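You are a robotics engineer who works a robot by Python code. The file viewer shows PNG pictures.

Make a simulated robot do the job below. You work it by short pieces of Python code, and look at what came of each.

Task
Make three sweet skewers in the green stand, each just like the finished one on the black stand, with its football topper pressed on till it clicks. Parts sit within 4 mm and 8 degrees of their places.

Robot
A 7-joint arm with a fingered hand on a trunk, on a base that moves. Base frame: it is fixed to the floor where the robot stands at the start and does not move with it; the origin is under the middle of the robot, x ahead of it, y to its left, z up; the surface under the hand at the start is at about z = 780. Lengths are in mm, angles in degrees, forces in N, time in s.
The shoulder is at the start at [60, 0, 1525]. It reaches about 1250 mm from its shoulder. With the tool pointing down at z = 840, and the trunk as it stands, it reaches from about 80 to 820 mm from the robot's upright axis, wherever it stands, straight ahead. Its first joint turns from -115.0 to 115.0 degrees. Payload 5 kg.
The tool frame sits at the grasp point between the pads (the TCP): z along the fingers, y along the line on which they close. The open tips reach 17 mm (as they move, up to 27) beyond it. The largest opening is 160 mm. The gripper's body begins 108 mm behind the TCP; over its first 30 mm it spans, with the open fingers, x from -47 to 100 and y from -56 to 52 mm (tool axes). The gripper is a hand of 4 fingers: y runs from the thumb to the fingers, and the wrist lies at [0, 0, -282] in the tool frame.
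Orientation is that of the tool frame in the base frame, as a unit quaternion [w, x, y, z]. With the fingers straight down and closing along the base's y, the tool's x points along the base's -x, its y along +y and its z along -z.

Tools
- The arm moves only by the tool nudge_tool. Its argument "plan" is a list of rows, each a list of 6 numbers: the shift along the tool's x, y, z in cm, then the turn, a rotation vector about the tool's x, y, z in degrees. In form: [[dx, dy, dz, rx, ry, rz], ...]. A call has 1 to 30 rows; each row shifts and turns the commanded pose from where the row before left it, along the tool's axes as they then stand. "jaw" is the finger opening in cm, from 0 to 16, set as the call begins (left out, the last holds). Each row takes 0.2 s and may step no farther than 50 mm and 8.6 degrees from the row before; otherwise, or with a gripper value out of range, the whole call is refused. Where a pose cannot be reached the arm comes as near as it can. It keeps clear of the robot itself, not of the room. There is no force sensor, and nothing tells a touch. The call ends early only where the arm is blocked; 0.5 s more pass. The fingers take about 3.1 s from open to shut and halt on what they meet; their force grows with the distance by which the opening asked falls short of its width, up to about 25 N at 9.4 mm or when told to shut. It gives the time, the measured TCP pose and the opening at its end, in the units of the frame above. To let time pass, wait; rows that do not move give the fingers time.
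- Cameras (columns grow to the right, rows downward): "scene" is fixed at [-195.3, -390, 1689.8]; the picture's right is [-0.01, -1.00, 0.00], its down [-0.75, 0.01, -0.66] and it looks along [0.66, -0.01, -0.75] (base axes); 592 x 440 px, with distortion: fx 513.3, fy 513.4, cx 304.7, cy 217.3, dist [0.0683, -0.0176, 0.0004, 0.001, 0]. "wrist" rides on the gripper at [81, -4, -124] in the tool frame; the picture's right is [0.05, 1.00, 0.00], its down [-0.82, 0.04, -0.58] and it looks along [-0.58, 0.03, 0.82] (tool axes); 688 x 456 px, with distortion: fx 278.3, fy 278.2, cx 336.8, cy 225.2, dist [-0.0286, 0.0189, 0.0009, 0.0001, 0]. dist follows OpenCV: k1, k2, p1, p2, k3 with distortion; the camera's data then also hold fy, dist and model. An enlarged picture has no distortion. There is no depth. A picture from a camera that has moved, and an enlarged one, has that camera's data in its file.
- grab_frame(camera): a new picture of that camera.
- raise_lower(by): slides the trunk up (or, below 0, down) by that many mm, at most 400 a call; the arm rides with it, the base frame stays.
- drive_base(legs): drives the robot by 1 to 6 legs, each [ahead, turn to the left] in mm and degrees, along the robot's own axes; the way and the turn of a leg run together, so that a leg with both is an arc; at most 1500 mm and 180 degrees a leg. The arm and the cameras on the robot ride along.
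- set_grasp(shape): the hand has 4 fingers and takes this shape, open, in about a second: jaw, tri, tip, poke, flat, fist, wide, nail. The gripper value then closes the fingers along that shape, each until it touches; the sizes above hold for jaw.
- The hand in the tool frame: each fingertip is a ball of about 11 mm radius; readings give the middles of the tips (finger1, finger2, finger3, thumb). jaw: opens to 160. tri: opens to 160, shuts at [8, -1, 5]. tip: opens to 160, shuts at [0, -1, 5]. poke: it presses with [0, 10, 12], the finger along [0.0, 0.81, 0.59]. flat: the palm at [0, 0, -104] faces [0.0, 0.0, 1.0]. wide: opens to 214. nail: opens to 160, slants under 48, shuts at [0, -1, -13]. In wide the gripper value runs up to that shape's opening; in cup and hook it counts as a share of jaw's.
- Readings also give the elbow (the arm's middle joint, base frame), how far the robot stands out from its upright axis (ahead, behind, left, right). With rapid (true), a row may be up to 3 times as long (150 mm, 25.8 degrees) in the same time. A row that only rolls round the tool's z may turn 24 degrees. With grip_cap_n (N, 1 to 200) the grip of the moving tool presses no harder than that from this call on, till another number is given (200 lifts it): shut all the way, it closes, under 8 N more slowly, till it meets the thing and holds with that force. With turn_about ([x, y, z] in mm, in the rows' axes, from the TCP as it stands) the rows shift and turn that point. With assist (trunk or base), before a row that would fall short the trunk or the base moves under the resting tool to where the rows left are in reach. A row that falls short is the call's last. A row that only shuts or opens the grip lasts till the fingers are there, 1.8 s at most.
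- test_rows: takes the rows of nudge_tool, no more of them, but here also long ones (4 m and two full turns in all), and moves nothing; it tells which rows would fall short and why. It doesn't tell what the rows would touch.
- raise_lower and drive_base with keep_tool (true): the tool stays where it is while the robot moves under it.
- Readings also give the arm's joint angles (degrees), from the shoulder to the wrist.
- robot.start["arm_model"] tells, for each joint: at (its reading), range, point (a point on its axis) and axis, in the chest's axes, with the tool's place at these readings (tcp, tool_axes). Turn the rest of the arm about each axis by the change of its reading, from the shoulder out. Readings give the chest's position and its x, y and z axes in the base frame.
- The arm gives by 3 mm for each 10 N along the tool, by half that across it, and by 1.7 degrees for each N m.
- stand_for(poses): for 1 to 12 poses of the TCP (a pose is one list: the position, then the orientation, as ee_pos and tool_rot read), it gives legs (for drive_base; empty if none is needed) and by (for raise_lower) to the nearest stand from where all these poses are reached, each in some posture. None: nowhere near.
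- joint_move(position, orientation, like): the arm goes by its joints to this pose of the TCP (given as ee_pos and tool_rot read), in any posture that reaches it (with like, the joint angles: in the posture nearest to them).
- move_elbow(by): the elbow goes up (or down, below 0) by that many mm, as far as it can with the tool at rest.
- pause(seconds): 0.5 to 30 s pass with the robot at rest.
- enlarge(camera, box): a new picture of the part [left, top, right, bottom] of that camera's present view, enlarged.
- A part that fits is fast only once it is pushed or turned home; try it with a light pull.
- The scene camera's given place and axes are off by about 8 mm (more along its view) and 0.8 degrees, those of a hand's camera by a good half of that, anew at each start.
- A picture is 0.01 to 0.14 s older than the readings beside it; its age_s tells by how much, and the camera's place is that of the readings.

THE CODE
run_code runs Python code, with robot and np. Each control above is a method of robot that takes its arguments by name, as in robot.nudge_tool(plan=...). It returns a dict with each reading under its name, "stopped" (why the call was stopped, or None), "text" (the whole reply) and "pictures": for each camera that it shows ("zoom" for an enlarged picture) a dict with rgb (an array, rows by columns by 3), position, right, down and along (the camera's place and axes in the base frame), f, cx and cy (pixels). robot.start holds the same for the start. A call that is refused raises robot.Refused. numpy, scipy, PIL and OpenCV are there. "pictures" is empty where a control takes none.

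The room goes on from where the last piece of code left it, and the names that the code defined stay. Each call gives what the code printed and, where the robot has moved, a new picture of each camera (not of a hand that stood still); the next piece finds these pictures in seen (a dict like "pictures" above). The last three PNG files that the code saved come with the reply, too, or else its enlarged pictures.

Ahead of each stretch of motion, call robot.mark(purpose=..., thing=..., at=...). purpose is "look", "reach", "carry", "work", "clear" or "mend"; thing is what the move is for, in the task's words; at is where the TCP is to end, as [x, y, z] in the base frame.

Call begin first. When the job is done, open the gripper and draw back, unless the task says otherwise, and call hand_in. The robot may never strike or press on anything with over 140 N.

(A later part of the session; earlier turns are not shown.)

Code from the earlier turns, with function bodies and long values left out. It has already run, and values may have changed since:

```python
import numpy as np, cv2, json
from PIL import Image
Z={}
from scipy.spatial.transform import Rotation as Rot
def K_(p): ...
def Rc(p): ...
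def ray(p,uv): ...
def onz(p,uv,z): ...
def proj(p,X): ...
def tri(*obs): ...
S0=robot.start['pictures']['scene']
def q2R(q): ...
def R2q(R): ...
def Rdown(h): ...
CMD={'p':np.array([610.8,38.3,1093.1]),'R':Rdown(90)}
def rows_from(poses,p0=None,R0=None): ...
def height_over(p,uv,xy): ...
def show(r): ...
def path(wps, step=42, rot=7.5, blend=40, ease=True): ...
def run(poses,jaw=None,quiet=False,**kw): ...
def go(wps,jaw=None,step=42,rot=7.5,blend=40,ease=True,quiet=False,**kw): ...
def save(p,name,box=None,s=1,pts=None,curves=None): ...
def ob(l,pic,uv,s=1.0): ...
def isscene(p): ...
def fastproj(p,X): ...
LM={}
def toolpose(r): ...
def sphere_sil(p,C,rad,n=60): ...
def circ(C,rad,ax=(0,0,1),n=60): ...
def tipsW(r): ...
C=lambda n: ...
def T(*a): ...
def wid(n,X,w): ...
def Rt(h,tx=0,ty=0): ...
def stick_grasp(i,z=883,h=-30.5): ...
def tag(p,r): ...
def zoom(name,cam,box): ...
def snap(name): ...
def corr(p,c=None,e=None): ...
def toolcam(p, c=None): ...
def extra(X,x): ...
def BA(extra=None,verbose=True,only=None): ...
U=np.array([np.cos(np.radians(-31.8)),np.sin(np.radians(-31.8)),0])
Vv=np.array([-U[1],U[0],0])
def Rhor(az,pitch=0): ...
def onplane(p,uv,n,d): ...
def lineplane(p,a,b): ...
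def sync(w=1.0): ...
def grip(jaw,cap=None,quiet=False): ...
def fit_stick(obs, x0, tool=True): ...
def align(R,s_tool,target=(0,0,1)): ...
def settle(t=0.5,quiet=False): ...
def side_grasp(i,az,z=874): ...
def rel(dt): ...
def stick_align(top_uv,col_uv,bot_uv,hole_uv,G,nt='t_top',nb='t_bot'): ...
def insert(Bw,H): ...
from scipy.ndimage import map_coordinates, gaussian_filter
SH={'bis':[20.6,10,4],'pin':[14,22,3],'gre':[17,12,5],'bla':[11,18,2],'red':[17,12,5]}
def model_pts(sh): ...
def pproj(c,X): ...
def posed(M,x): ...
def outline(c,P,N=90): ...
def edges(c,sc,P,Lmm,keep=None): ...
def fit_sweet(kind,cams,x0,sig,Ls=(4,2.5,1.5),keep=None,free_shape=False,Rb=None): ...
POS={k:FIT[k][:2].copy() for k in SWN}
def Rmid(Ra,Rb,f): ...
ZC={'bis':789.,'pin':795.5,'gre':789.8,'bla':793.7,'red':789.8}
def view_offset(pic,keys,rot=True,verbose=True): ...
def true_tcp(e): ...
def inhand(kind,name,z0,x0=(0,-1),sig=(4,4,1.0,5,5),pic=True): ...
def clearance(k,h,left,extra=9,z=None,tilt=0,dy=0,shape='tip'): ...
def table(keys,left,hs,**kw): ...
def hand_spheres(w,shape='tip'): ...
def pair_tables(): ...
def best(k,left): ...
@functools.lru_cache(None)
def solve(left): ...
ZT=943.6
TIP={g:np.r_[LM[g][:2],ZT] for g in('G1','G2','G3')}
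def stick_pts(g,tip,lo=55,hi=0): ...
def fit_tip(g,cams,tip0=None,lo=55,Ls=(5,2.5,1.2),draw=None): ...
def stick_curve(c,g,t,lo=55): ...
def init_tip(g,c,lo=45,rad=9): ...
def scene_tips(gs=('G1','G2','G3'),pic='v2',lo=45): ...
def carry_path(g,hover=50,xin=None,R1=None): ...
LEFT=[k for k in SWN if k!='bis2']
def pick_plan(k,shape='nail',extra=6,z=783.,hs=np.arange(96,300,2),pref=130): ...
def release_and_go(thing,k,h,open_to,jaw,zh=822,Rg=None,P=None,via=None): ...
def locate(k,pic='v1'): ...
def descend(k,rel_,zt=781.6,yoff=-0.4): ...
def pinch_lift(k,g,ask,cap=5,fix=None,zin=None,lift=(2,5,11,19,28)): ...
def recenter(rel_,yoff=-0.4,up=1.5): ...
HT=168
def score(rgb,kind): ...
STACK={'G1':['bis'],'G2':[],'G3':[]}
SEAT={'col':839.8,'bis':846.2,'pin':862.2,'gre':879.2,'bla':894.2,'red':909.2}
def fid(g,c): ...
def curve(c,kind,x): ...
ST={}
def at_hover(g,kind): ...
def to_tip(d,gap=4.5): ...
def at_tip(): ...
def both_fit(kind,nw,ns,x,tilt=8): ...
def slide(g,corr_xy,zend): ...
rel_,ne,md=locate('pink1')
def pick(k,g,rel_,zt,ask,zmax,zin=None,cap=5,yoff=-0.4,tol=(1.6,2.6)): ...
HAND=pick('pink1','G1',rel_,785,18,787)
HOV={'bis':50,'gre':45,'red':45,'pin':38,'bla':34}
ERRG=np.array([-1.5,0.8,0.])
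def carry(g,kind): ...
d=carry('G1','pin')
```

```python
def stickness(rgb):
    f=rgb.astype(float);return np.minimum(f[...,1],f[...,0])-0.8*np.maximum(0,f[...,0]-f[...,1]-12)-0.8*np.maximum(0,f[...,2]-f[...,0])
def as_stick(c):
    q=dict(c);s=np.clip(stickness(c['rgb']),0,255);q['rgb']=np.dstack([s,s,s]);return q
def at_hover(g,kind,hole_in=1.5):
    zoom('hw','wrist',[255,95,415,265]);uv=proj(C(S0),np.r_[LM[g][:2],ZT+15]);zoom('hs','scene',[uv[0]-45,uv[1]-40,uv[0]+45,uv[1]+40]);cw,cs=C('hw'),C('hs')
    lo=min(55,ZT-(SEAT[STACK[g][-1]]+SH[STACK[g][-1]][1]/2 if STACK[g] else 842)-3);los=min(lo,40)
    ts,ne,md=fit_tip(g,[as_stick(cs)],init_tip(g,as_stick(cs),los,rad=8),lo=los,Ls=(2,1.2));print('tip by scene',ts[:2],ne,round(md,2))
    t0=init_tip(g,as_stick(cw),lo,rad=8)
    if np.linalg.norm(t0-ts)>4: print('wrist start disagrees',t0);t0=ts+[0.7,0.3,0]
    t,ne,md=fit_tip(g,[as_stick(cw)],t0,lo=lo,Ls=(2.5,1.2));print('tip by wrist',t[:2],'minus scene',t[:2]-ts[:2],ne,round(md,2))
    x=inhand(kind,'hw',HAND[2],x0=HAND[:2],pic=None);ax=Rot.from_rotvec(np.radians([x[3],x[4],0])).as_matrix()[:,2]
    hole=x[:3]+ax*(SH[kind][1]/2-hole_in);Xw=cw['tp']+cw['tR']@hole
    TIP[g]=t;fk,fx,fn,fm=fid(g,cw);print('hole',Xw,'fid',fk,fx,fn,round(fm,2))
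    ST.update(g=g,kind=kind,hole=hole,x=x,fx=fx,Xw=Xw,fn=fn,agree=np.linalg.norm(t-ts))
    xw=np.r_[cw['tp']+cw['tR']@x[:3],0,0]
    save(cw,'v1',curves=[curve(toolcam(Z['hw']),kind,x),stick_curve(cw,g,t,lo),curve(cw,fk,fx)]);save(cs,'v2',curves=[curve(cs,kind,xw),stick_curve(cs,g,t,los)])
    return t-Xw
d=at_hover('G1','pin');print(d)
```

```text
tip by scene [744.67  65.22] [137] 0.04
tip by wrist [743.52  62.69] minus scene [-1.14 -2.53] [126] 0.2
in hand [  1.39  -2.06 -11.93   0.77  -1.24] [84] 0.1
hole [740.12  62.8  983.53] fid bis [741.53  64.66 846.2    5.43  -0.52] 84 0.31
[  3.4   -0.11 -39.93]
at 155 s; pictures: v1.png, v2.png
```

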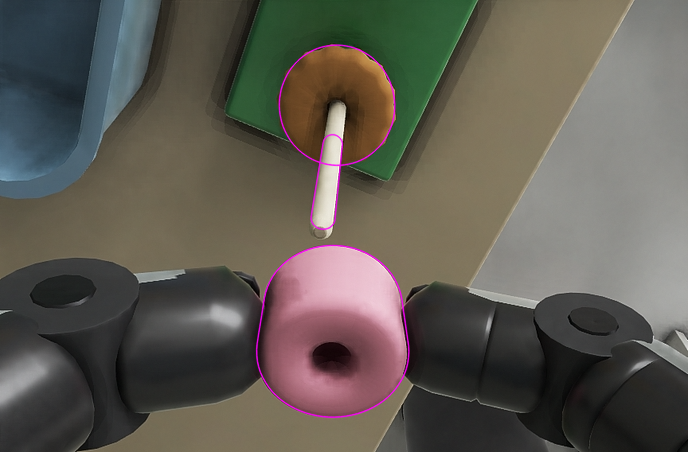

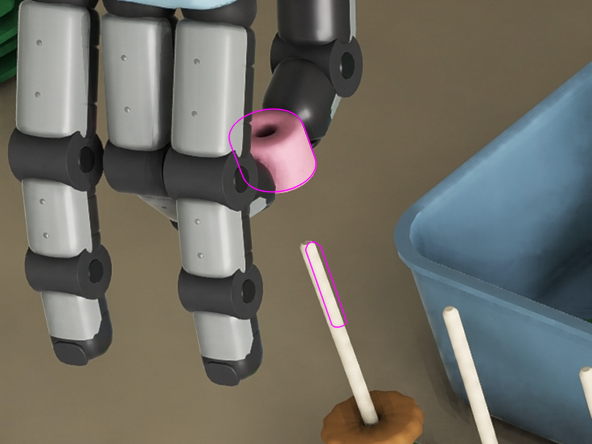

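```python
def as_stick(c,t=None):
    q=dict(c);s=np.clip(stickness(c['rgb']),0,255)
    if t is not None:
        uv=pproj(c,circ(t,6.5,c['along'],40));bg=np.median(map_coordinates(s,uv.T[::-1],order=1,mode='nearest'))
        s=np.clip((s-bg+10)/45,0,1)*200+20
    q['rgb']=np.dstack([s,s,s]);return q
def at_hover(g,kind,hole_in=1.5):
    zoom('hw','wrist',[255,95,415,265]);uv=proj(C(S0),np.r_[LM[g][:2],ZT+15]);zoom('hs','scene',[uv[0]-45,uv[1]-40,uv[0]+45,uv[1]+40]);cw,cs=C('hw'),C('hs')
    lo=min(55,ZT-(SEAT[STACK[g][-1]]+SH[STACK[g][-1]][1]/2 if STACK[g] else 842)-3);los=min(lo,40)
    ts,ne,md=fit_tip(g,[as_stick(cs)],init_tip(g,as_stick(cs),los,rad=8),lo=los,Ls=(2,1.2));print('tip by scene',ts[:2],ne,round(md,2))
    t0=ts+[0.5,0.2,0]
    t,ne,md=fit_tip(g,[as_stick(cw,t0)],t0,lo=lo,Ls=(3,2,1.2));print('tip by wrist',t[:2],'minus scene',t[:2]-ts[:2],ne,round(md,2))
    x=inhand(kind,'hw',HAND[2],x0=HAND[:2],pic=None);ax=Rot.from_rotvec(np.radians([x[3],x[4],0])).as_matrix()[:,2]
    hole=x[:3]+ax*(SH[kind][1]/2-hole_in);Xw=cw['tp']+cw['tR']@hole
    TIP[g]=t;fk,fx,fn,fm=fid(g,cw);print('hole',Xw,'fid',fk,fx,fn,round(fm,2))
    ST.update(g=g,kind=kind,hole=hole,x=x,fx=fx,Xw=Xw,fn=fn,agree=np.linalg.norm(t-ts))
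    xw=np.r_[cw['tp']+cw['tR']@x[:3],0,0]
    save(cw,'v1',curves=[curve(toolcam(Z['hw']),kind,x),stick_curve(cw,g,t,lo),curve(cw,fk,fx)]);save(cs,'v2',curves=[curve(cs,kind,xw),stick_curve(cs,g,t,los)])
    return t-Xw
d=at_hover('G1','pin');print(d)
if ST['agree']<2.2:
    save(C('hw'),'v3',curves=[stick_curve(C('hw'),'G1',TIP['G1'])])
    r=to_tip(d);d=at_tip();print(d)
```

```text
tip by scene [744.64  65.21] [137] 0.04
tip by wrist [743.87  63.86] minus scene [-0.77 -1.35] [126] 0.13
in hand [  1.22  -2.05 -11.75   0.58   0.15] [81] 0.12
hole [740.07  62.74 983.35] fid bis [741.53  64.67 846.2    5.41  -0.56] 84 0.32
[  3.8    1.12 -39.75]
t 156.0 pos [743.2  66.7 946.4] err [-1.06  1.88  0.05] roterr [-0.09 -0.07  0.39] w 21.0 stop None
   tips [[30.6, 100.8, 2.8], [-0.4, 20.0, -11.8], [-30.0, 100.4, 2.3], [-0.3, -25.4, -14.3]] j [-28.0, 65.0, -31.2, 95.6, 53.7, 35.7, 157.2] chest z 1410.1
by readings [-1.06 -1.02 -5.04] by sight [-0.51 -1.12 -5.04] 85 0.29
[-0.68 -1.09 -5.04]
at 156 s; pictures: scene, wrist, v3.png, v1.png, v2.png
```

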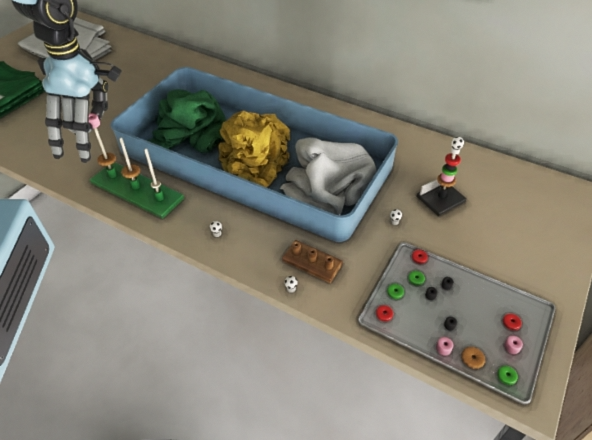

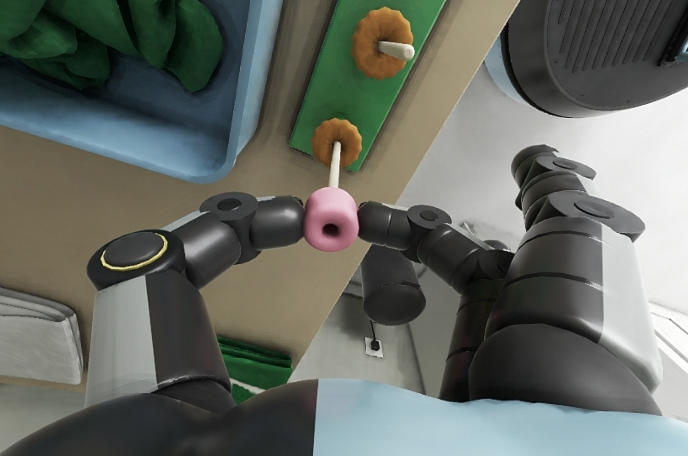

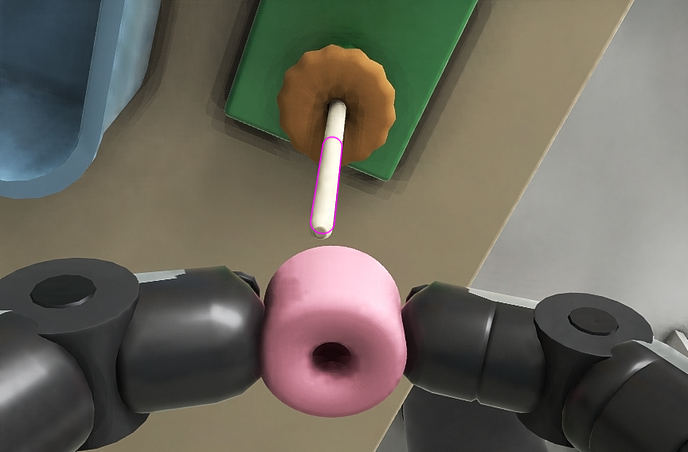

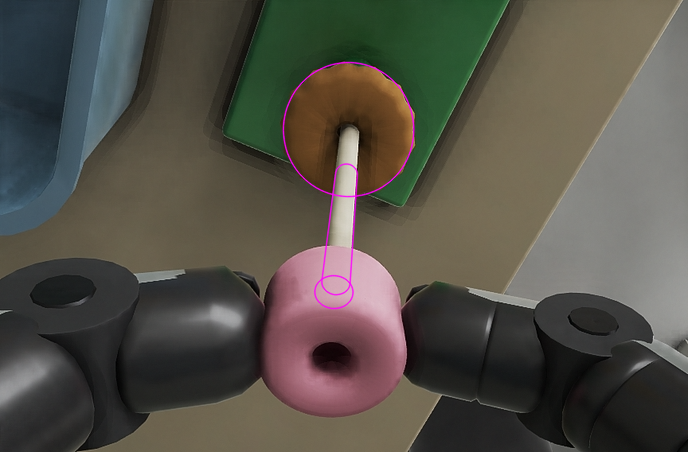

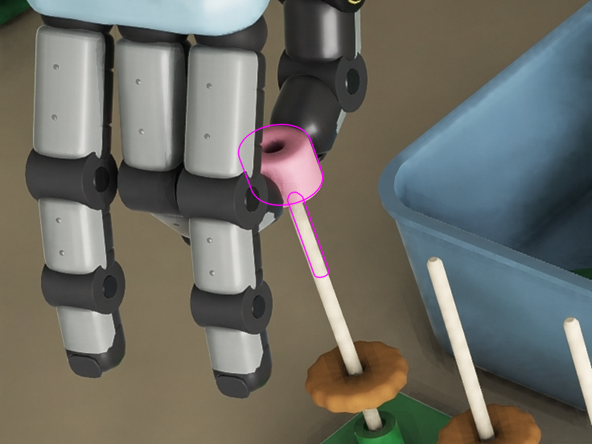

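```python
TIP['G1']=np.array([744.1,65.0,ZT])
r=slide('G1',[-0.4,0],865)
```

```text
t 158.7 pos [739.8  65.9 863.3] err [-1.56  2.1  -1.65] roterr [ 0.07 -0.09  0.39] w 21.5 stop None
   tips [[30.6, 100.8, 2.8], [0.2, 19.4, -11.5], [-30.0, 100.4, 2.3], [-0.1, -27.6, -14.0]] j [-25.2, 72.0, -27.1, 91.7, 56.8, 31.2, 155.2] chest z 1410.1
at 159 s; pictures: scene, wrist, 304_zoom.png
```

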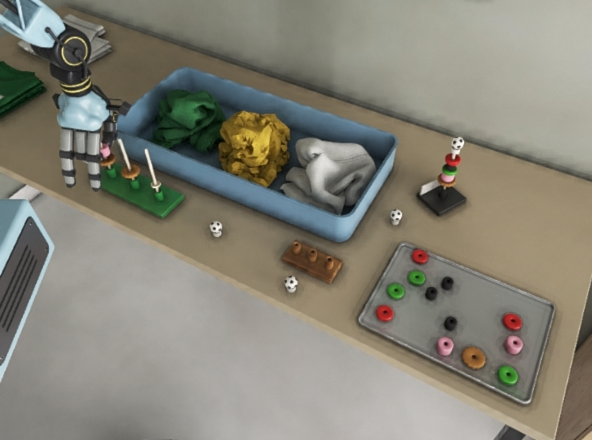

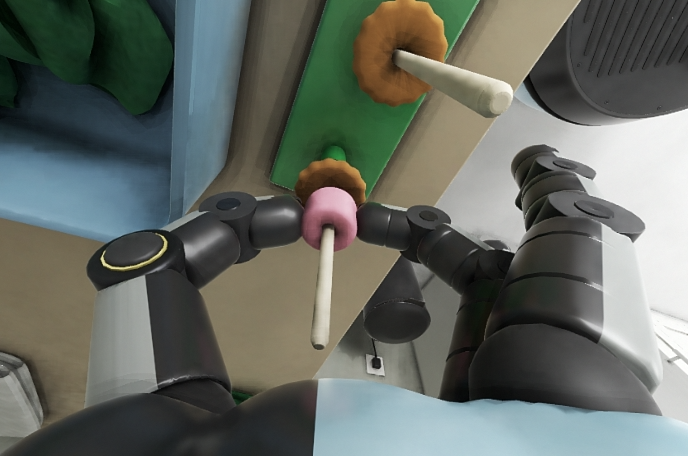

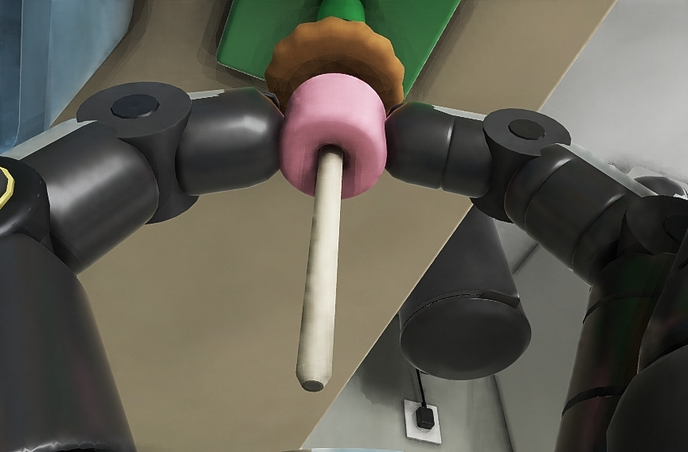

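```python
STACK['G1'].append('pin')
def at_hover(g,kind,hole_in=1.5):
    zoom('hw','wrist',[255,95,415,265]);uv=proj(C(S0),np.r_[LM[g][:2],ZT+15]);zoom('hs','scene',[uv[0]-45,uv[1]-40,uv[0]+45,uv[1]+40]);cw,cs=C('hw'),C('hs')
    lo=min(55,ZT-(SEAT[STACK[g][-1]]+SH[STACK[g][-1]][1]/2 if STACK[g] else 842)-3);los=min(lo,40)
    ts,ne,md=fit_tip(g,[as_stick(cs)],init_tip(g,as_stick(cs),los,rad=8),lo=los,Ls=(2,1.2));print('tip by scene',ts[:2],ne,round(md,2))
    t0=ts+[0.3,0.2,0]
    t,ne,md=fit_tip(g,[as_stick(cw,t0)],t0,lo=lo,Ls=(3,2,1.2));print('tip by wrist',t[:2],'minus scene',t[:2]-ts[:2],ne,round(md,2))
    agree=np.linalg.norm(t-ts);ex=cw['tR'][:,0];t=t+ex*((t0-t)@ex)*0.5;t[2]=ZT
    x=inhand(kind,'hw',HAND[2],x0=HAND[:2],pic=None);ax=Rot.from_rotvec(np.radians([x[3],x[4],0])).as_matrix()[:,2]
    hole=x[:3]+ax*(SH[kind][1]/2-hole_in);Xw=cw['tp']+cw['tR']@hole
    TIP[g]=t;fk,fx,fn,fm=fid(g,cw);print('hole',Xw,'fid',fk,fx,fn,round(fm,2))
    ST.update(g=g,kind=kind,hole=hole,x=x,fx=fx,Xw=Xw,fn=fn,agree=agree)
    xw=np.r_[cw['tp']+cw['tR']@x[:3],0,0]
    a=save(cw,None,curves=[curve(toolcam(Z['hw']),kind,x),stick_curve(cw,g,t,lo),curve(cw,fk,fx)]);b=save(cs,None,curves=[curve(cs,kind,xw),stick_curve(cs,g,t,los)])
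    side(a[:,170:520],b[:,100:480],'v3')
    return t-Xw
def side(a,b,name):
    h=min(a.shape[0],b.shape[0]);Image.fromarray(np.hstack([a[:h],b[:h]])).save(name+'.png')
r=release_and_go('pink sweet','pink2',202,38,38,zh=828)
rel_,ne,md=locate('pink2',pic='v3')
if ne>50 and md<0.3 and np.abs(rel_[:2]).max()<7: HAND=pick('pink2','G2',rel_,784.3,18,787.3)
```

```text
t 166.1 pos [ 270.4 -794.5  827.6] err [ 1.02 -3.17  1.1 ] roterr [ 0.09 -0.06  0.17] w 37.7 stop None
   tips [[30.0, 124.4, -14.7], [-0.1, 29.8, -12.8], [-29.6, 125.4, -14.3], [-0.3, -32.3, -13.3]] j [63.5, 83.8, -23.2, 59.8, 35.4, 42.7, 64.0] chest z 1410.1
pink2 seen at [ 269.8 -795.5] vs map [-1.08 -1.87] in tool [ 0.65  1.07 31.96] [75] 0.11
t 167.6 pos [ 269.7 -795.4  783. ] err [ 1.44 -2.92 -0.2 ] roterr [ 0.09 -0.06  0.17] w 37.7 stop None
   tips [[30.0, 124.4, -14.7], [-0.1, 29.1, -11.1], [-29.6, 125.4, -14.3], [-0.3, -32.3, -13.3]] j [64.4, 88.6, -23.0, 54.9, 35.5, 42.4, 65.1] chest z 1410.1
pink2 seen at [ 270.16 -796.34] vs map [-0.72 -2.71] in tool [  1.05   0.22 -12.66] [73] 0.05
t 169.1 pos [ 269.5 -795.7  783.4] err [ 1.24 -3.22  0.2 ] roterr [0.06 0.09 0.17] w 23.1 stop None
   tips [[30.1, 113.2, -5.0], [-0.4, 20.5, -11.3], [-30.2, 114.2, -6.6], [-0.4, -26.7, -13.4]] j [64.3, 88.6, -23.0, 55.0, 35.5, 42.4, 65.1] chest z 1410.1
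t 170.5 pos [ 270.2 -795.7  811.6] err [ 1.94 -3.22  0.4 ] roterr [0.   0.   0.17] w 22.6 stop None
   tips [[30.8, 105.8, 0.4], [-0.4, 20.5, -11.3], [-30.2, 101.1, 2.1], [-0.4, -26.7, -13.4]] j [64.0, 85.6, -23.0, 57.8, 35.3, 42.6, 64.4] chest z 1410.1
in hand [  1.98  -1.68 -14.4   -0.16  -5.63] [78] 0.05
at 171 s; pictures: scene, wrist, v3.png, v2.png, v1.png
```

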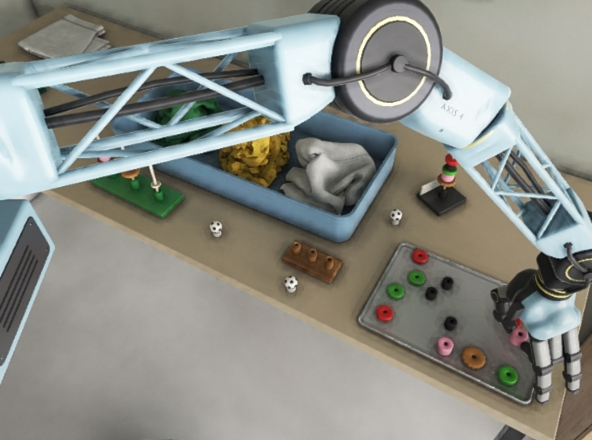

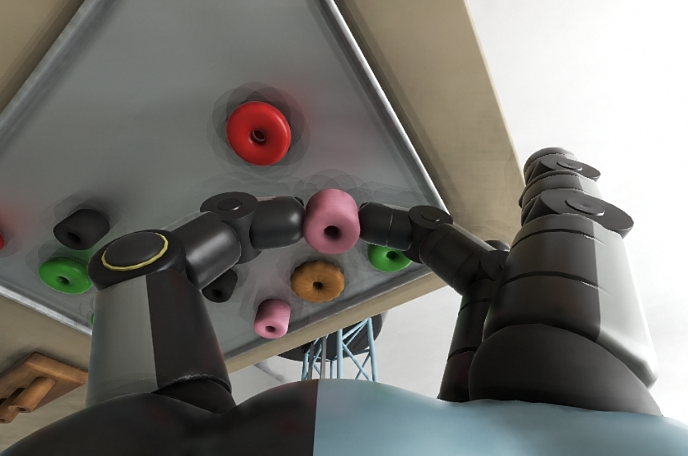

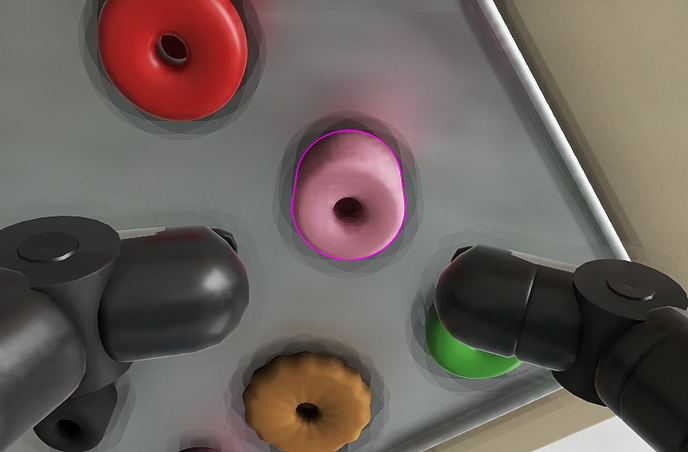

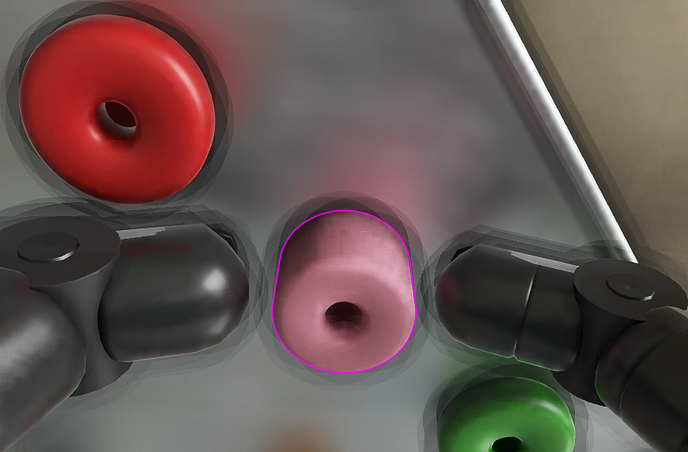

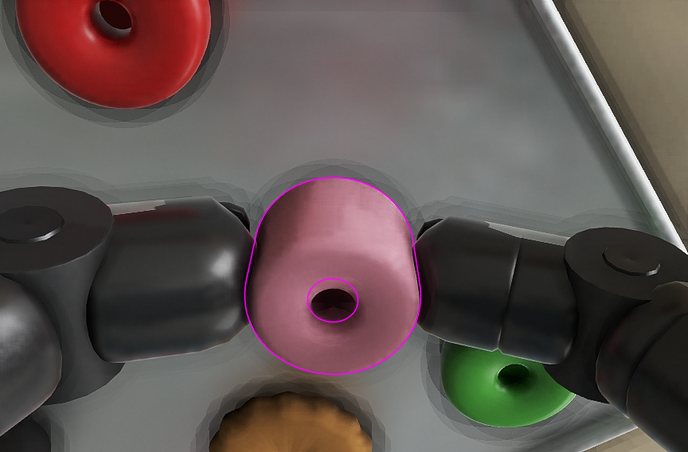

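```python
def inhand(kind,name,z0,x0=(0,-1),sig=None,pic=True):
    if sig is None: sig=(4,4,0.12,1.2,1.2) if kind in('pin','bla','top') else (4,4,0.5,3,3)
    tc=toolcam(Z[name]);x,sh,ne,md,E=fit_sweet(kind,[tc],[x0[0],x0[1],z0,0,0],sig,Ls=(5,2.5,1.5))
    if pic:
        ax=Rot.from_rotvec(np.radians([x[3],x[4],0])).as_matrix()[:,2];h=SH[kind][1]
        save(tc,pic if isinstance(pic,str) else 'v1',curves=[curve(tc,kind,x),pproj(tc,circ(x[:3]-ax*(h/2-2.5),4,ax))])
    print('in hand',x,ne,round(md,2));return x
def at_tip():
    g,kind=ST['g'],ST['kind'];zoom('tw','wrist',[255,95,415,265]);uv=proj(C(S0),TIP[g]);zoom('ts','scene',[uv[0]-45,uv[1]-35,uv[0]+45,uv[1]+45]);cw,cs=C('tw'),C('ts')
    Xw=cw['tp']+cw['tR']@ST['hole'];d1=TIP[g]-Xw
    fk,fx,fn,fm=fid(g,cw);d2=d1+np.r_[fx[:2]-ST['fx'][:2],0]
    print('by readings',d1,'by sight',d2,fn,round(fm,2))
    d=0.3*d1+0.7*d2 if fn>30 and ST['fn']>30 and np.linalg.norm(d2-d1)<3.5 else d1
    xw=np.r_[cw['tp']+cw['tR']@ST['x'][:3]+d1-d,0,0]
    a=save(cw,None,curves=[curve(cw,fk,fx),curve(toolcam(Z['tw']),kind,ST['x']),stick_curve(cw,g,TIP[g]+d-d1,50),pproj(cw,circ(np.r_[Xw[:2],ZT],4))]);b=save(cs,None,curves=[curve(cs,kind,xw),stick_curve(cs,g,TIP[g],35)])
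    side(a[:,170:520],b[:,100:480],'v2')
    return d
SH['pin']=[14.1,22.2,3]
HAND=inhand('pin','held',-12.2,pic=None)
TIP['G2']=np.r_[LM['G2'][:2]+[2,-1.5],ZT]
d=carry('G2','pin');print(d)
if ST['agree']<2.2 and np.linalg.norm(d[:2])<12:
    r=to_tip(d);d=at_tip();print(d)
```

```text
in hand [  0.32  -1.67 -12.23   0.29  -0.15] [79] 0.07
t 175.8 pos [701.2  -1.3 979.7] err [-1.01  0.73 -1.9 ] roterr [-0.16  0.02  0.72] w 21.9 stop None
   tips [[30.8, 105.8, 0.4], [-0.4, 20.5, -11.3], [-30.2, 101.1, 2.1], [-0.7, -26.1, -13.4]] j [-23.7, 59.1, -31.0, 104.3, 54.1, 32.8, 148.6] chest z 1410.1
tip by scene [700.26   0.46] [135] 0.09
tip by wrist [699.89   0.25] minus scene [-0.36 -0.2 ] [126] 0.05
in hand [  0.86  -2.01 -12.21  -0.86  -0.11] [80] 0.09
hole [703.04  -2.44 982.32] fid bis [699.24  -0.43 846.2   14.58  -1.27] 85 0.32
[ -3.09   2.95 -38.72]
t 177.2 pos [697.4   3.4 946.6] err [-1.72  2.48 -0.78] roterr [-0.25 -0.06  0.72] w 21.9 stop None
   tips [[30.8, 105.8, 0.4], [-0.4, 20.5, -11.3], [-30.2, 101.1, 2.1], [-0.7, -26.1, -13.4]] j [-22.5, 61.7, -28.6, 103.5, 56.1, 30.3, 147.1] chest z 1410.1
by readings [ 0.78 -1.55 -5.64] by sight [ 0.5  -1.14 -5.64] 85 0.3
[ 0.59 -1.26 -5.64]
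at 177 s; pictures: scene, wrist, v3.png, v2.png
```

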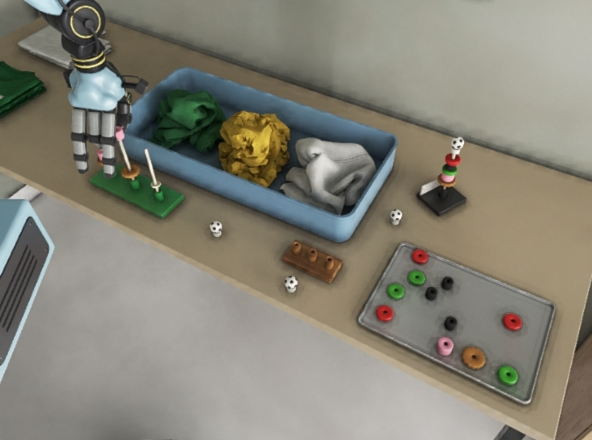

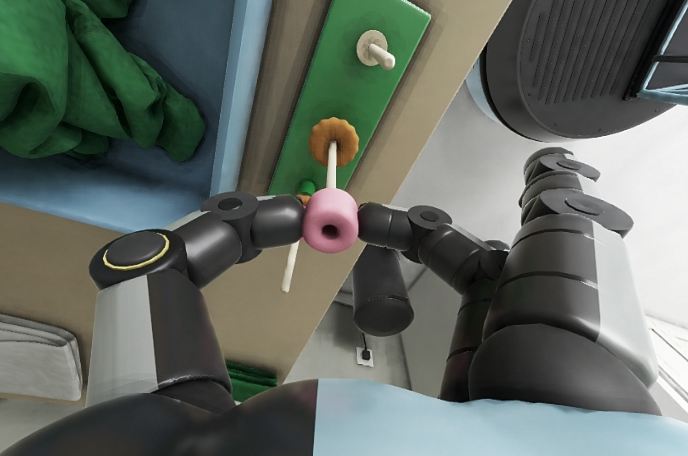

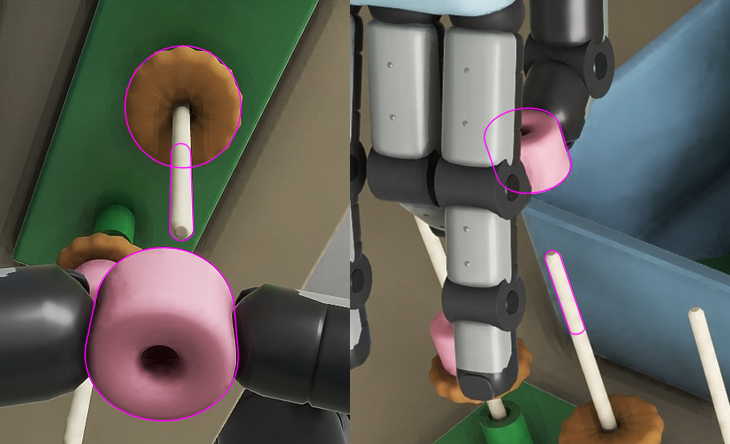

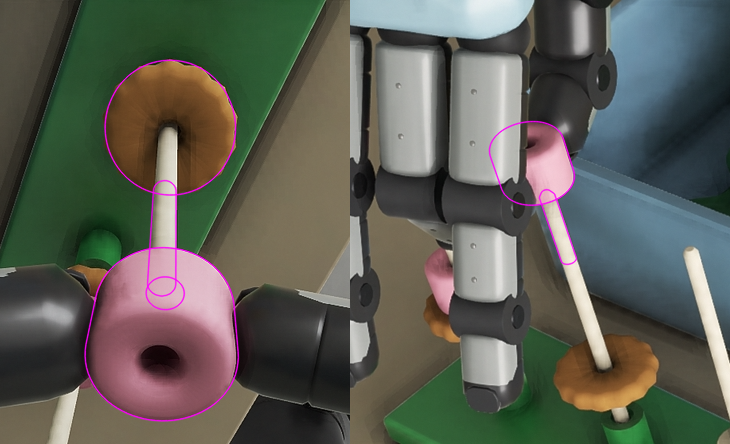

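```python
zoom('b2s','scene',[108,150,158,195]);zoom('b2w','wrist',[290,105,385,180])
cw,cs=C('b2w'),C('b2s')
y,sh,ne,md,E=fit_sweet('bis',[cw,cs],[*LM['G2'][:2],846.2,0,0],[3,3,5,15,15],Ls=(4,2.5,1.5,1.5));print(y,ne,md)
save(cs,'v1',curves=[curve(cs,'bis',y)]);save(cw,'v2',curves=[curve(cw,'bis',y)]);
```

```text
[698.89  -0.02 846.64   0.77  -0.82] [85, 85] 0.3205294591843702
at 177 s; pictures: v1.png, v2.png
```

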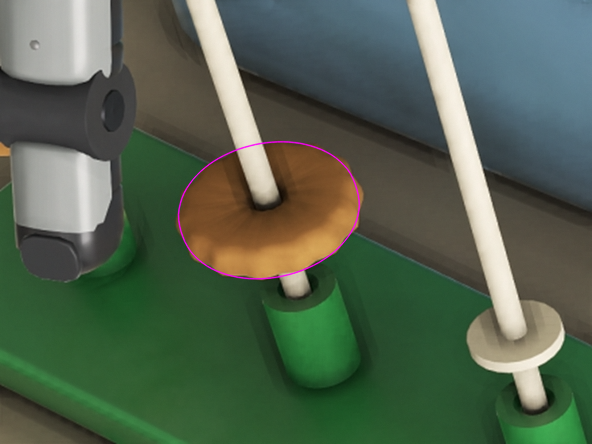

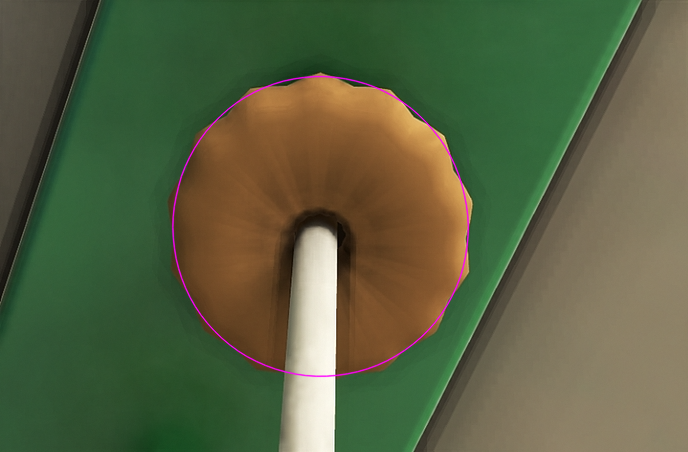

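```python
def fid(g,c):
    kind=STACK[g][-1] if STACK[g] else 'col';z=SEAT[kind]
    xy=LM[g][:2]+(TIP[g][:2]-LM[g][:2])*(z-806)/(ZT-806)
    x,sh,ne,md,E=fit_sweet(kind,[c],[*xy,z,0,0],[4,4,.01,.2,.2],Ls=(4,2.5,1.5));return kind,x,ne[0],md
r=slide('G2',d,865)
print(' '*7);hs=np.arange(190,232,3)
for dy in (-2,0,2): print('dy',dy,[tuple(np.round(clearance('green3',h,LEFT,extra=6,shape='nail',z=783.5,dy=dy),1).tolist()) for h in hs])
hs2=np.arange(90,120,3)
for dy in (-2,0,2): print('dy',dy,[tuple(np.round(clearance('green3',h,LEFT,extra=6,shape='nail',z=783.5,dy=dy),1).tolist()) for h in hs2])
```

```text
t 179.7 pos [697.5   0.8 865.3] err [-2.39  1.67 -0.48] roterr [-0.16  0.02  0.72] w 21.8 stop None
   tips [[30.8, 105.8, 0.4], [-0.4, 20.5, -11.3], [-30.2, 101.1, 2.1], [-0.7, -26.1, -13.4]] j [-18.9, 69.0, -24.0, 99.0, 59.6, 25.9, 144.3] chest z 1410.1
       
dy -2 [(-3.0, 42.4), (-2.5, 45.1), (-1.8, 47.3), (-0.9, 49.2), (-0.0, 48.0), (0.0, 44.6), (-0.5, 40.9), (-2.1, 36.9), (-3.8, 35.3), (-5.1, 37.8), (-6.0, 40.4), (-6.7, 42.7), (-7.0, 44.7), (-7.1, 46.6)]
dy 0 [(-3.7, 43.5), (-3.1, 46.2), (-2.5, 48.4), (-1.7, 50.5), (-0.7, 49.1), (-0.7, 45.6), (-1.2, 41.9), (-1.8, 37.8), (-3.5, 36.8), (-4.8, 39.2), (-5.7, 41.8), (-6.2, 44.0), (-6.7, 46.1), (-7.0, 48.0)]
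dy 2 [(-4.5, 44.7), (-3.8, 47.3), (-3.0, 49.6), (-2.3, 51.6), (-1.4, 50.1), (-1.3, 46.7), (-1.9, 42.8), (-2.5, 38.7), (-3.2, 37.8), (-4.5, 40.6), (-5.4, 43.2), (-6.0, 45.4), (-6.3, 47.5), (-6.5, 49.5)]
dy -2 [(-4.5, -4.7), (-4.3, -1.6), (-3.9, 3.2), (-3.6, 8.6), (-3.2, 13.6), (-2.7, 18.5), (-2.8, 23.1), (-3.3, 27.4), (-3.9, 31.5), (-4.4, 35.3)]
dy 0 [(-4.2, -4.4), (-3.8, -0.8), (-3.6, 4.2), (-3.2, 9.7), (-2.8, 14.8), (-2.9, 19.8), (-3.5, 24.4), (-4.2, 28.8), (-4.7, 32.8), (-5.1, 36.7)]
dy 2 [(-3.8, -4.0), (-3.6, 0.0), (-3.2, 5.3), (-2.9, 10.9), (-2.8, 16.1), (-3.5, 21.0), (-4.3, 25.7), (-4.9, 30.1), (-5.3, 34.2), (-5.6, 37.9)]
at 180 s; pictures: scene, wrist, 325_zoom.png
```

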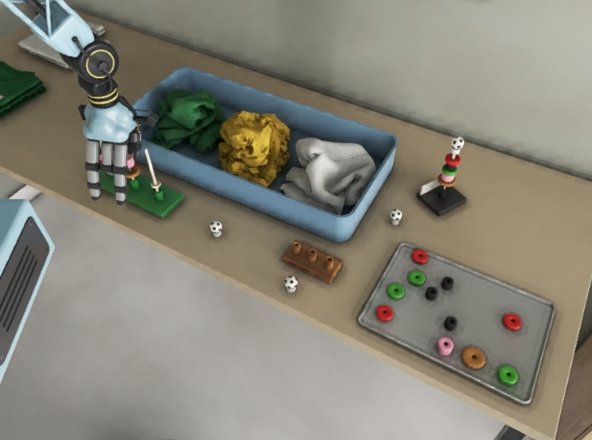

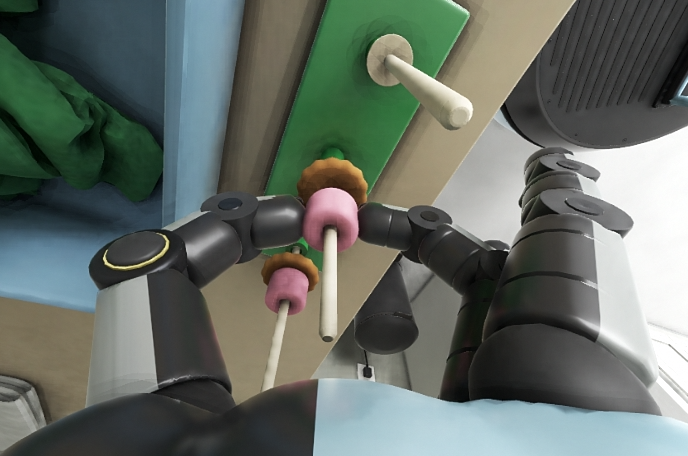

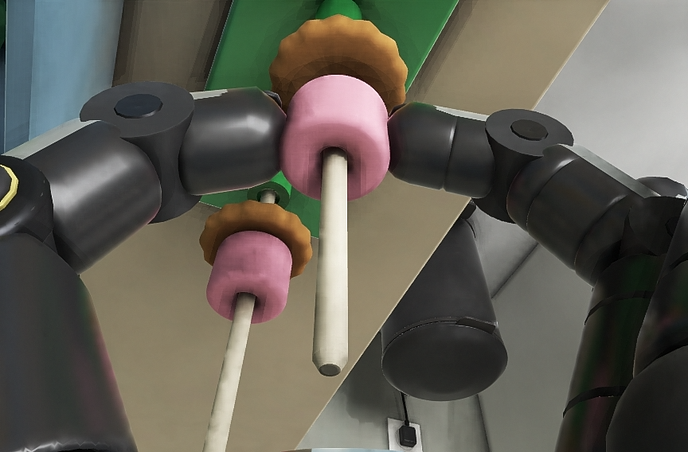

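```python
STACK['G2'].append('pin')
r=release_and_go('pink sweet','green3',204,41,41,zh=822)
rel_,ne,md=locate('green3',pic='v3')
zoom('gr_all','wrist',[120,60,560,350]);
```

```text
t 186.9 pos [ 212.  -770.9  821.7] err [-0.04 -4.31  1.2 ] roterr [ 0.16 -0.38  0.4 ] w 40.0 stop None
   tips [[29.5, 122.5, -14.0], [0.7, 30.0, -12.4], [-30.0, 124.7, -14.6], [0.4, -32.9, -14.6]] j [67.4, 80.7, -20.1, 68.4, 35.1, 36.8, 55.5] chest z 1410.1
green3 seen at [ 212.43 -769.76] vs map [-1.11 -0.86] in tool [-0.71 -0.5  31.74] [89] 0.13
at 187 s; pictures: scene, wrist, v3.png
```

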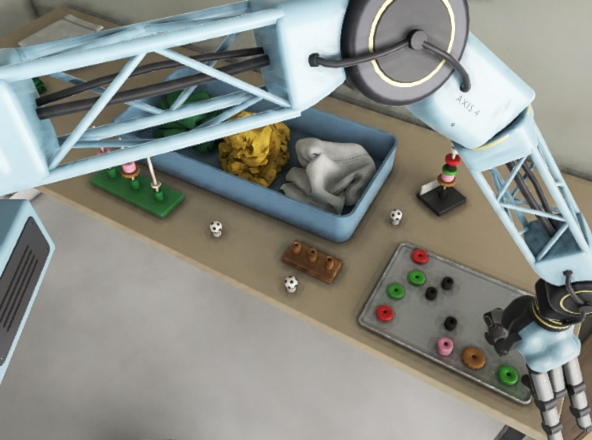

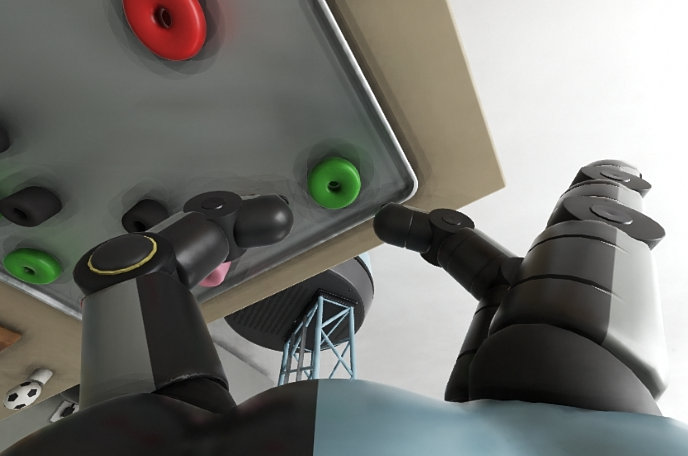

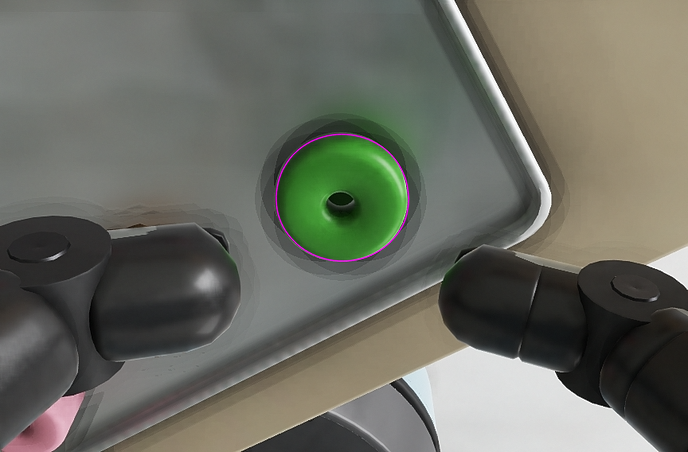

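```python
HAND=pick('green3','G1',rel_,781.3,22,783.8,zin=-6.8,yoff=0.0,cap=4.5)
```

```text
t 188.3 pos [ 215.  -768.3  782.1] err [ 2.8  -2.56  2.  ] roterr [-0.06 -0.51  0.24] w 40.7 stop None
   tips [[29.5, 122.5, -14.0], [0.7, 30.0, -12.4], [-30.0, 124.7, -14.6], [0.4, -32.9, -14.6]] j [67.8, 84.7, -19.7, 64.8, 35.5, 36.1, 56.1] chest z 1410.2
green3 seen at [ 213.67 -769.05] vs map [ 0.14 -0.16] in tool [ 0.06  1.27 -7.68] [84] 0.23
t 189.0 pos [ 216.  -770.2  782.4] err [ 3.8  -4.46  2.3 ] roterr [-0.06 -0.51  0.24] w 32.5 stop None
   tips [[29.5, 122.5, -14.0], [0.8, 24.8, -11.9], [-30.0, 124.7, -14.6], [0.4, -27.4, -13.5]] j [67.7, 84.7, -19.8, 64.7, 35.5, 36.1, 56.2] chest z 1410.1
t 190.5 pos [ 216.  -769.3  808.6] err [ 3.8  -3.56  0.5 ] roterr [ 0.   -0.41  0.24] w 28.2 stop None
   tips [[29.8, 106.0, -1.2], [-0.4, 22.6, -11.8], [-29.9, 102.7, 0.8], [0.4, -27.4, -13.5]] j [67.4, 82.0, -20.0, 67.3, 35.2, 36.5, 55.9] chest z 1410.1
in hand [-2.59 -1.21 -4.15  1.21 -5.21] [80] 0.1
at 191 s; pictures: scene, wrist, v2.png, v1.png
```

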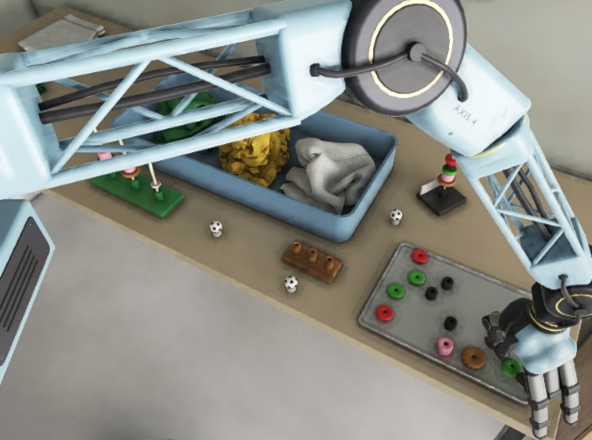

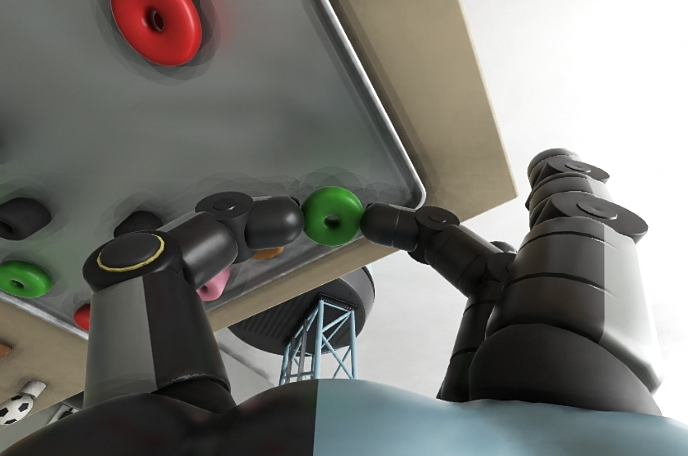

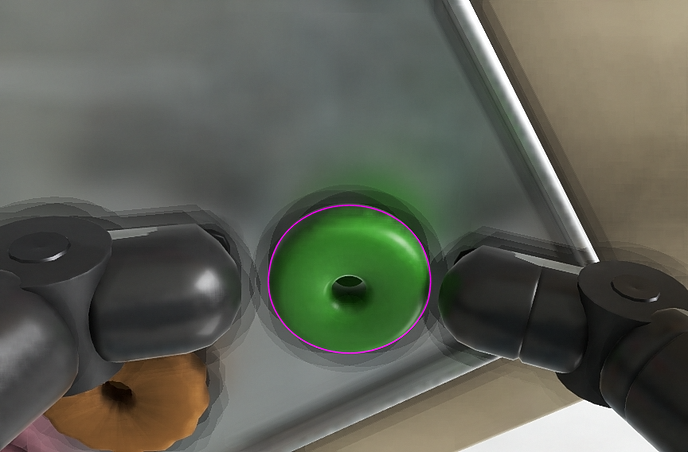

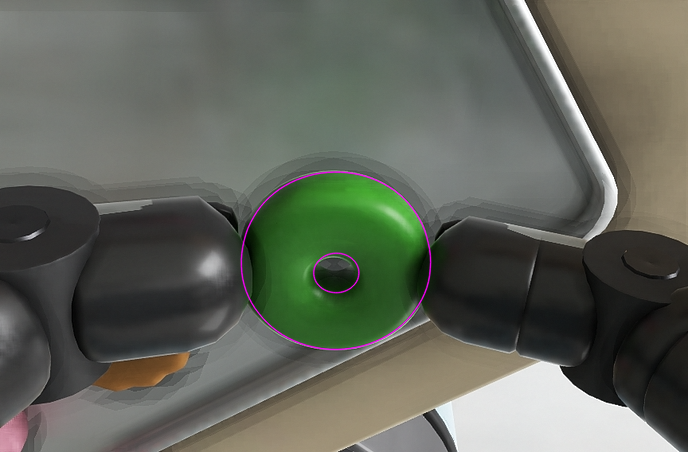

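```python
c=C('loc');x,sh,ne,md,E=fit_sweet('gre',[c],[*POS['green3'],ZC['gre'],0,0],[6,6,.01,.01,.01],Ls=(4,2,1.5),free_shape=True);print(sh,md)
SH['gre']=list(sh);SH['red']=list(sh)
HAND=inhand('gre','held',-6.8,pic=None)
TIP['G1']=np.r_[LM['G1'][:2]+[2.5,1],ZT]
d=carry('G1','gre');print(d)
y,ax=both_fit('gre','hw','hs',ST['x'],tilt=4)
```

```text
[16.53 12.55  4.82] 0.07445125614484108
in hand [-0.77 -1.24 -6.83  1.31 -3.57] [81] 0.08
t 196.1 pos [739.8  60.9 988.1] err [-2.6  -2.05 -0.5 ] roterr [0.   0.   0.39] w 21.4 stop None
   tips [[30.1, 124.4, -14.7], [0.7, 20.8, -11.9], [-29.7, 124.9, -15.6], [0.2, -24.6, -13.8]] j [-29.1, 61.2, -33.2, 97.7, 51.8, 37.7, 158.1] chest z 1410.2
tip by scene [743.36  67.07] [137] 0.04
tip by wrist [743.09  65.87] minus scene [-0.27 -1.2 ] [128] 0.17
in hand [-0.77 -1.24 -6.83  0.    0.  ] [0] 0.0
hole [741.16  61.71 990.14] fid pin [741.38  64.05 862.2   -5.6    5.23] 82 0.14
[  2.08   4.89 -46.54]
both [741.16  61.71 994.92   0.     0.  ] [0, 0] 0.0 in tool [-0.77 -1.24 -6.83] up in tool [-0. -0. -1.]
at 196 s; pictures: scene, wrist, v3.png, v1.png, v2.png
```

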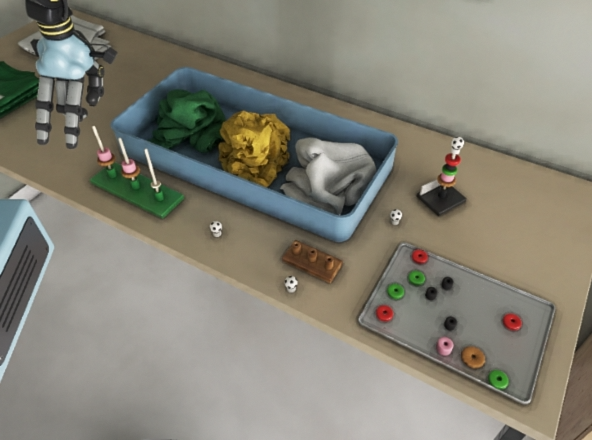

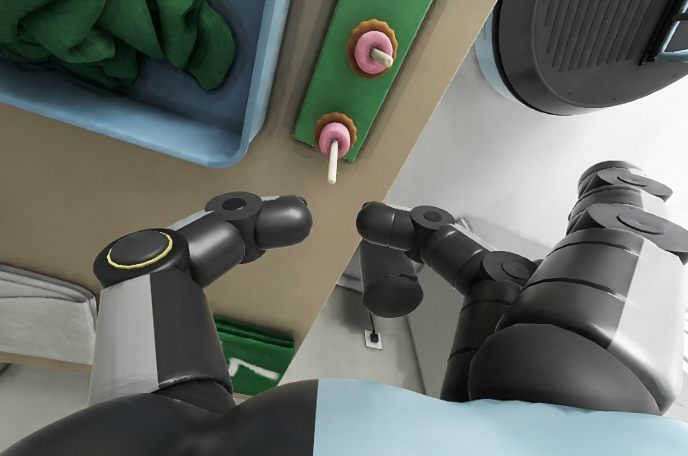

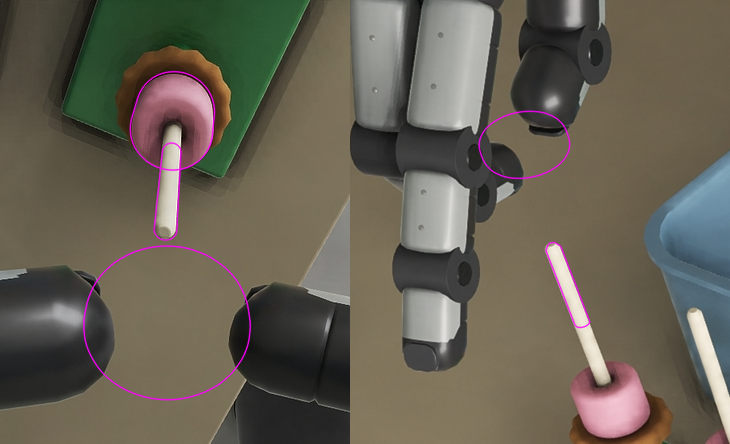

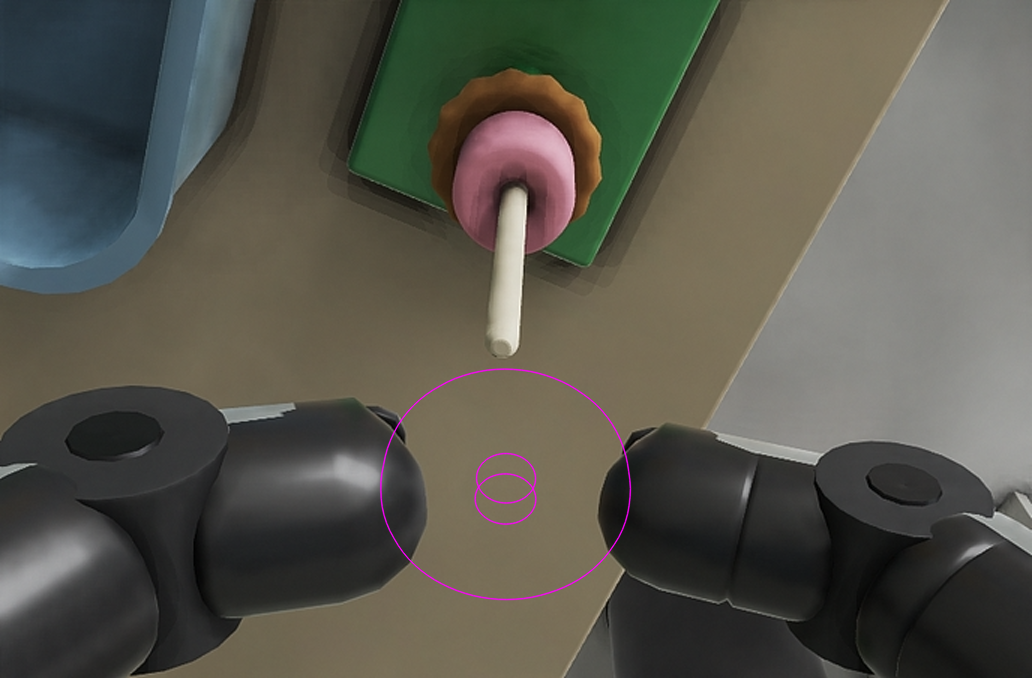

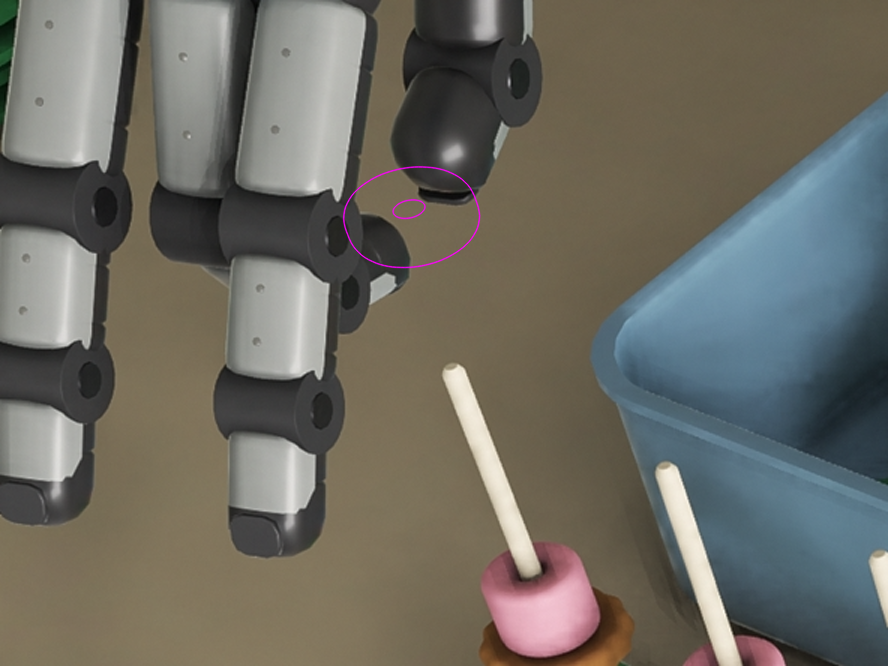

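```python
LEFT.append('green3')
zoom('tray2','scene',[350,230,570,410]);zoom('tray3','scene',[430,325,540,408]);c=C('tray3');c2=C('tray2')
p=onz(C(S0),(499,379),791)
for k in LEFT:
    cc=c if k in('green3','bis3','pink3') else c2;x0=p[:2] if k=='green3' else POS[k]
    x,sh,ne,md,E=fit_sweet(k[:3],[cc],[*x0,ZC[k[:3]],0,0],[6,6,.01,.01,.01],Ls=(5,3,1.5));print(k,x[:2],x[:2]-POS[k],ne,round(md,2))
    if k=='green3': g3=x
save(c,'v1',curves=[curve(c,'gre',g3)]);print(g3[:3]@U,g3[:3]@Vv)
```

```text
bis3 [ 249.13 -715.94] [0.82 0.17] [90] 0.26
pink3 [ 268.17 -665.98] [ 0.01 -0.26] [89] 0.15
green1 [ 427.21 -640.49] [ 0.62 -0.27] [90] 0.34
green2 [ 394.28 -592.12] [ 0.03 -0.3 ] [90] 0.35
black1 [ 411.26 -700.56] [ 0.89 -0.44] [89] 0.35
black2 [ 386.02 -662.5 ] [ 0.22 -0.21] [90] 0.32
black3 [ 317.53 -687.18] [ 0.31 -0.36] [90] 0.29
red1 [ 482.43 -656.59] [-0.45  0.02] [90] 0.57
red2 [ 342.35 -562.9 ] [-0.46  0.07] [90] 0.51
red3 [ 321.81 -809.16] [-0.5   0.38] [90] 0.35
green3 [ 206.01 -750.25] [-7.53 18.64] [90] 0.12
570.4312666769318 -529.0745785759515
at 196 s; pictures: v1.png
```

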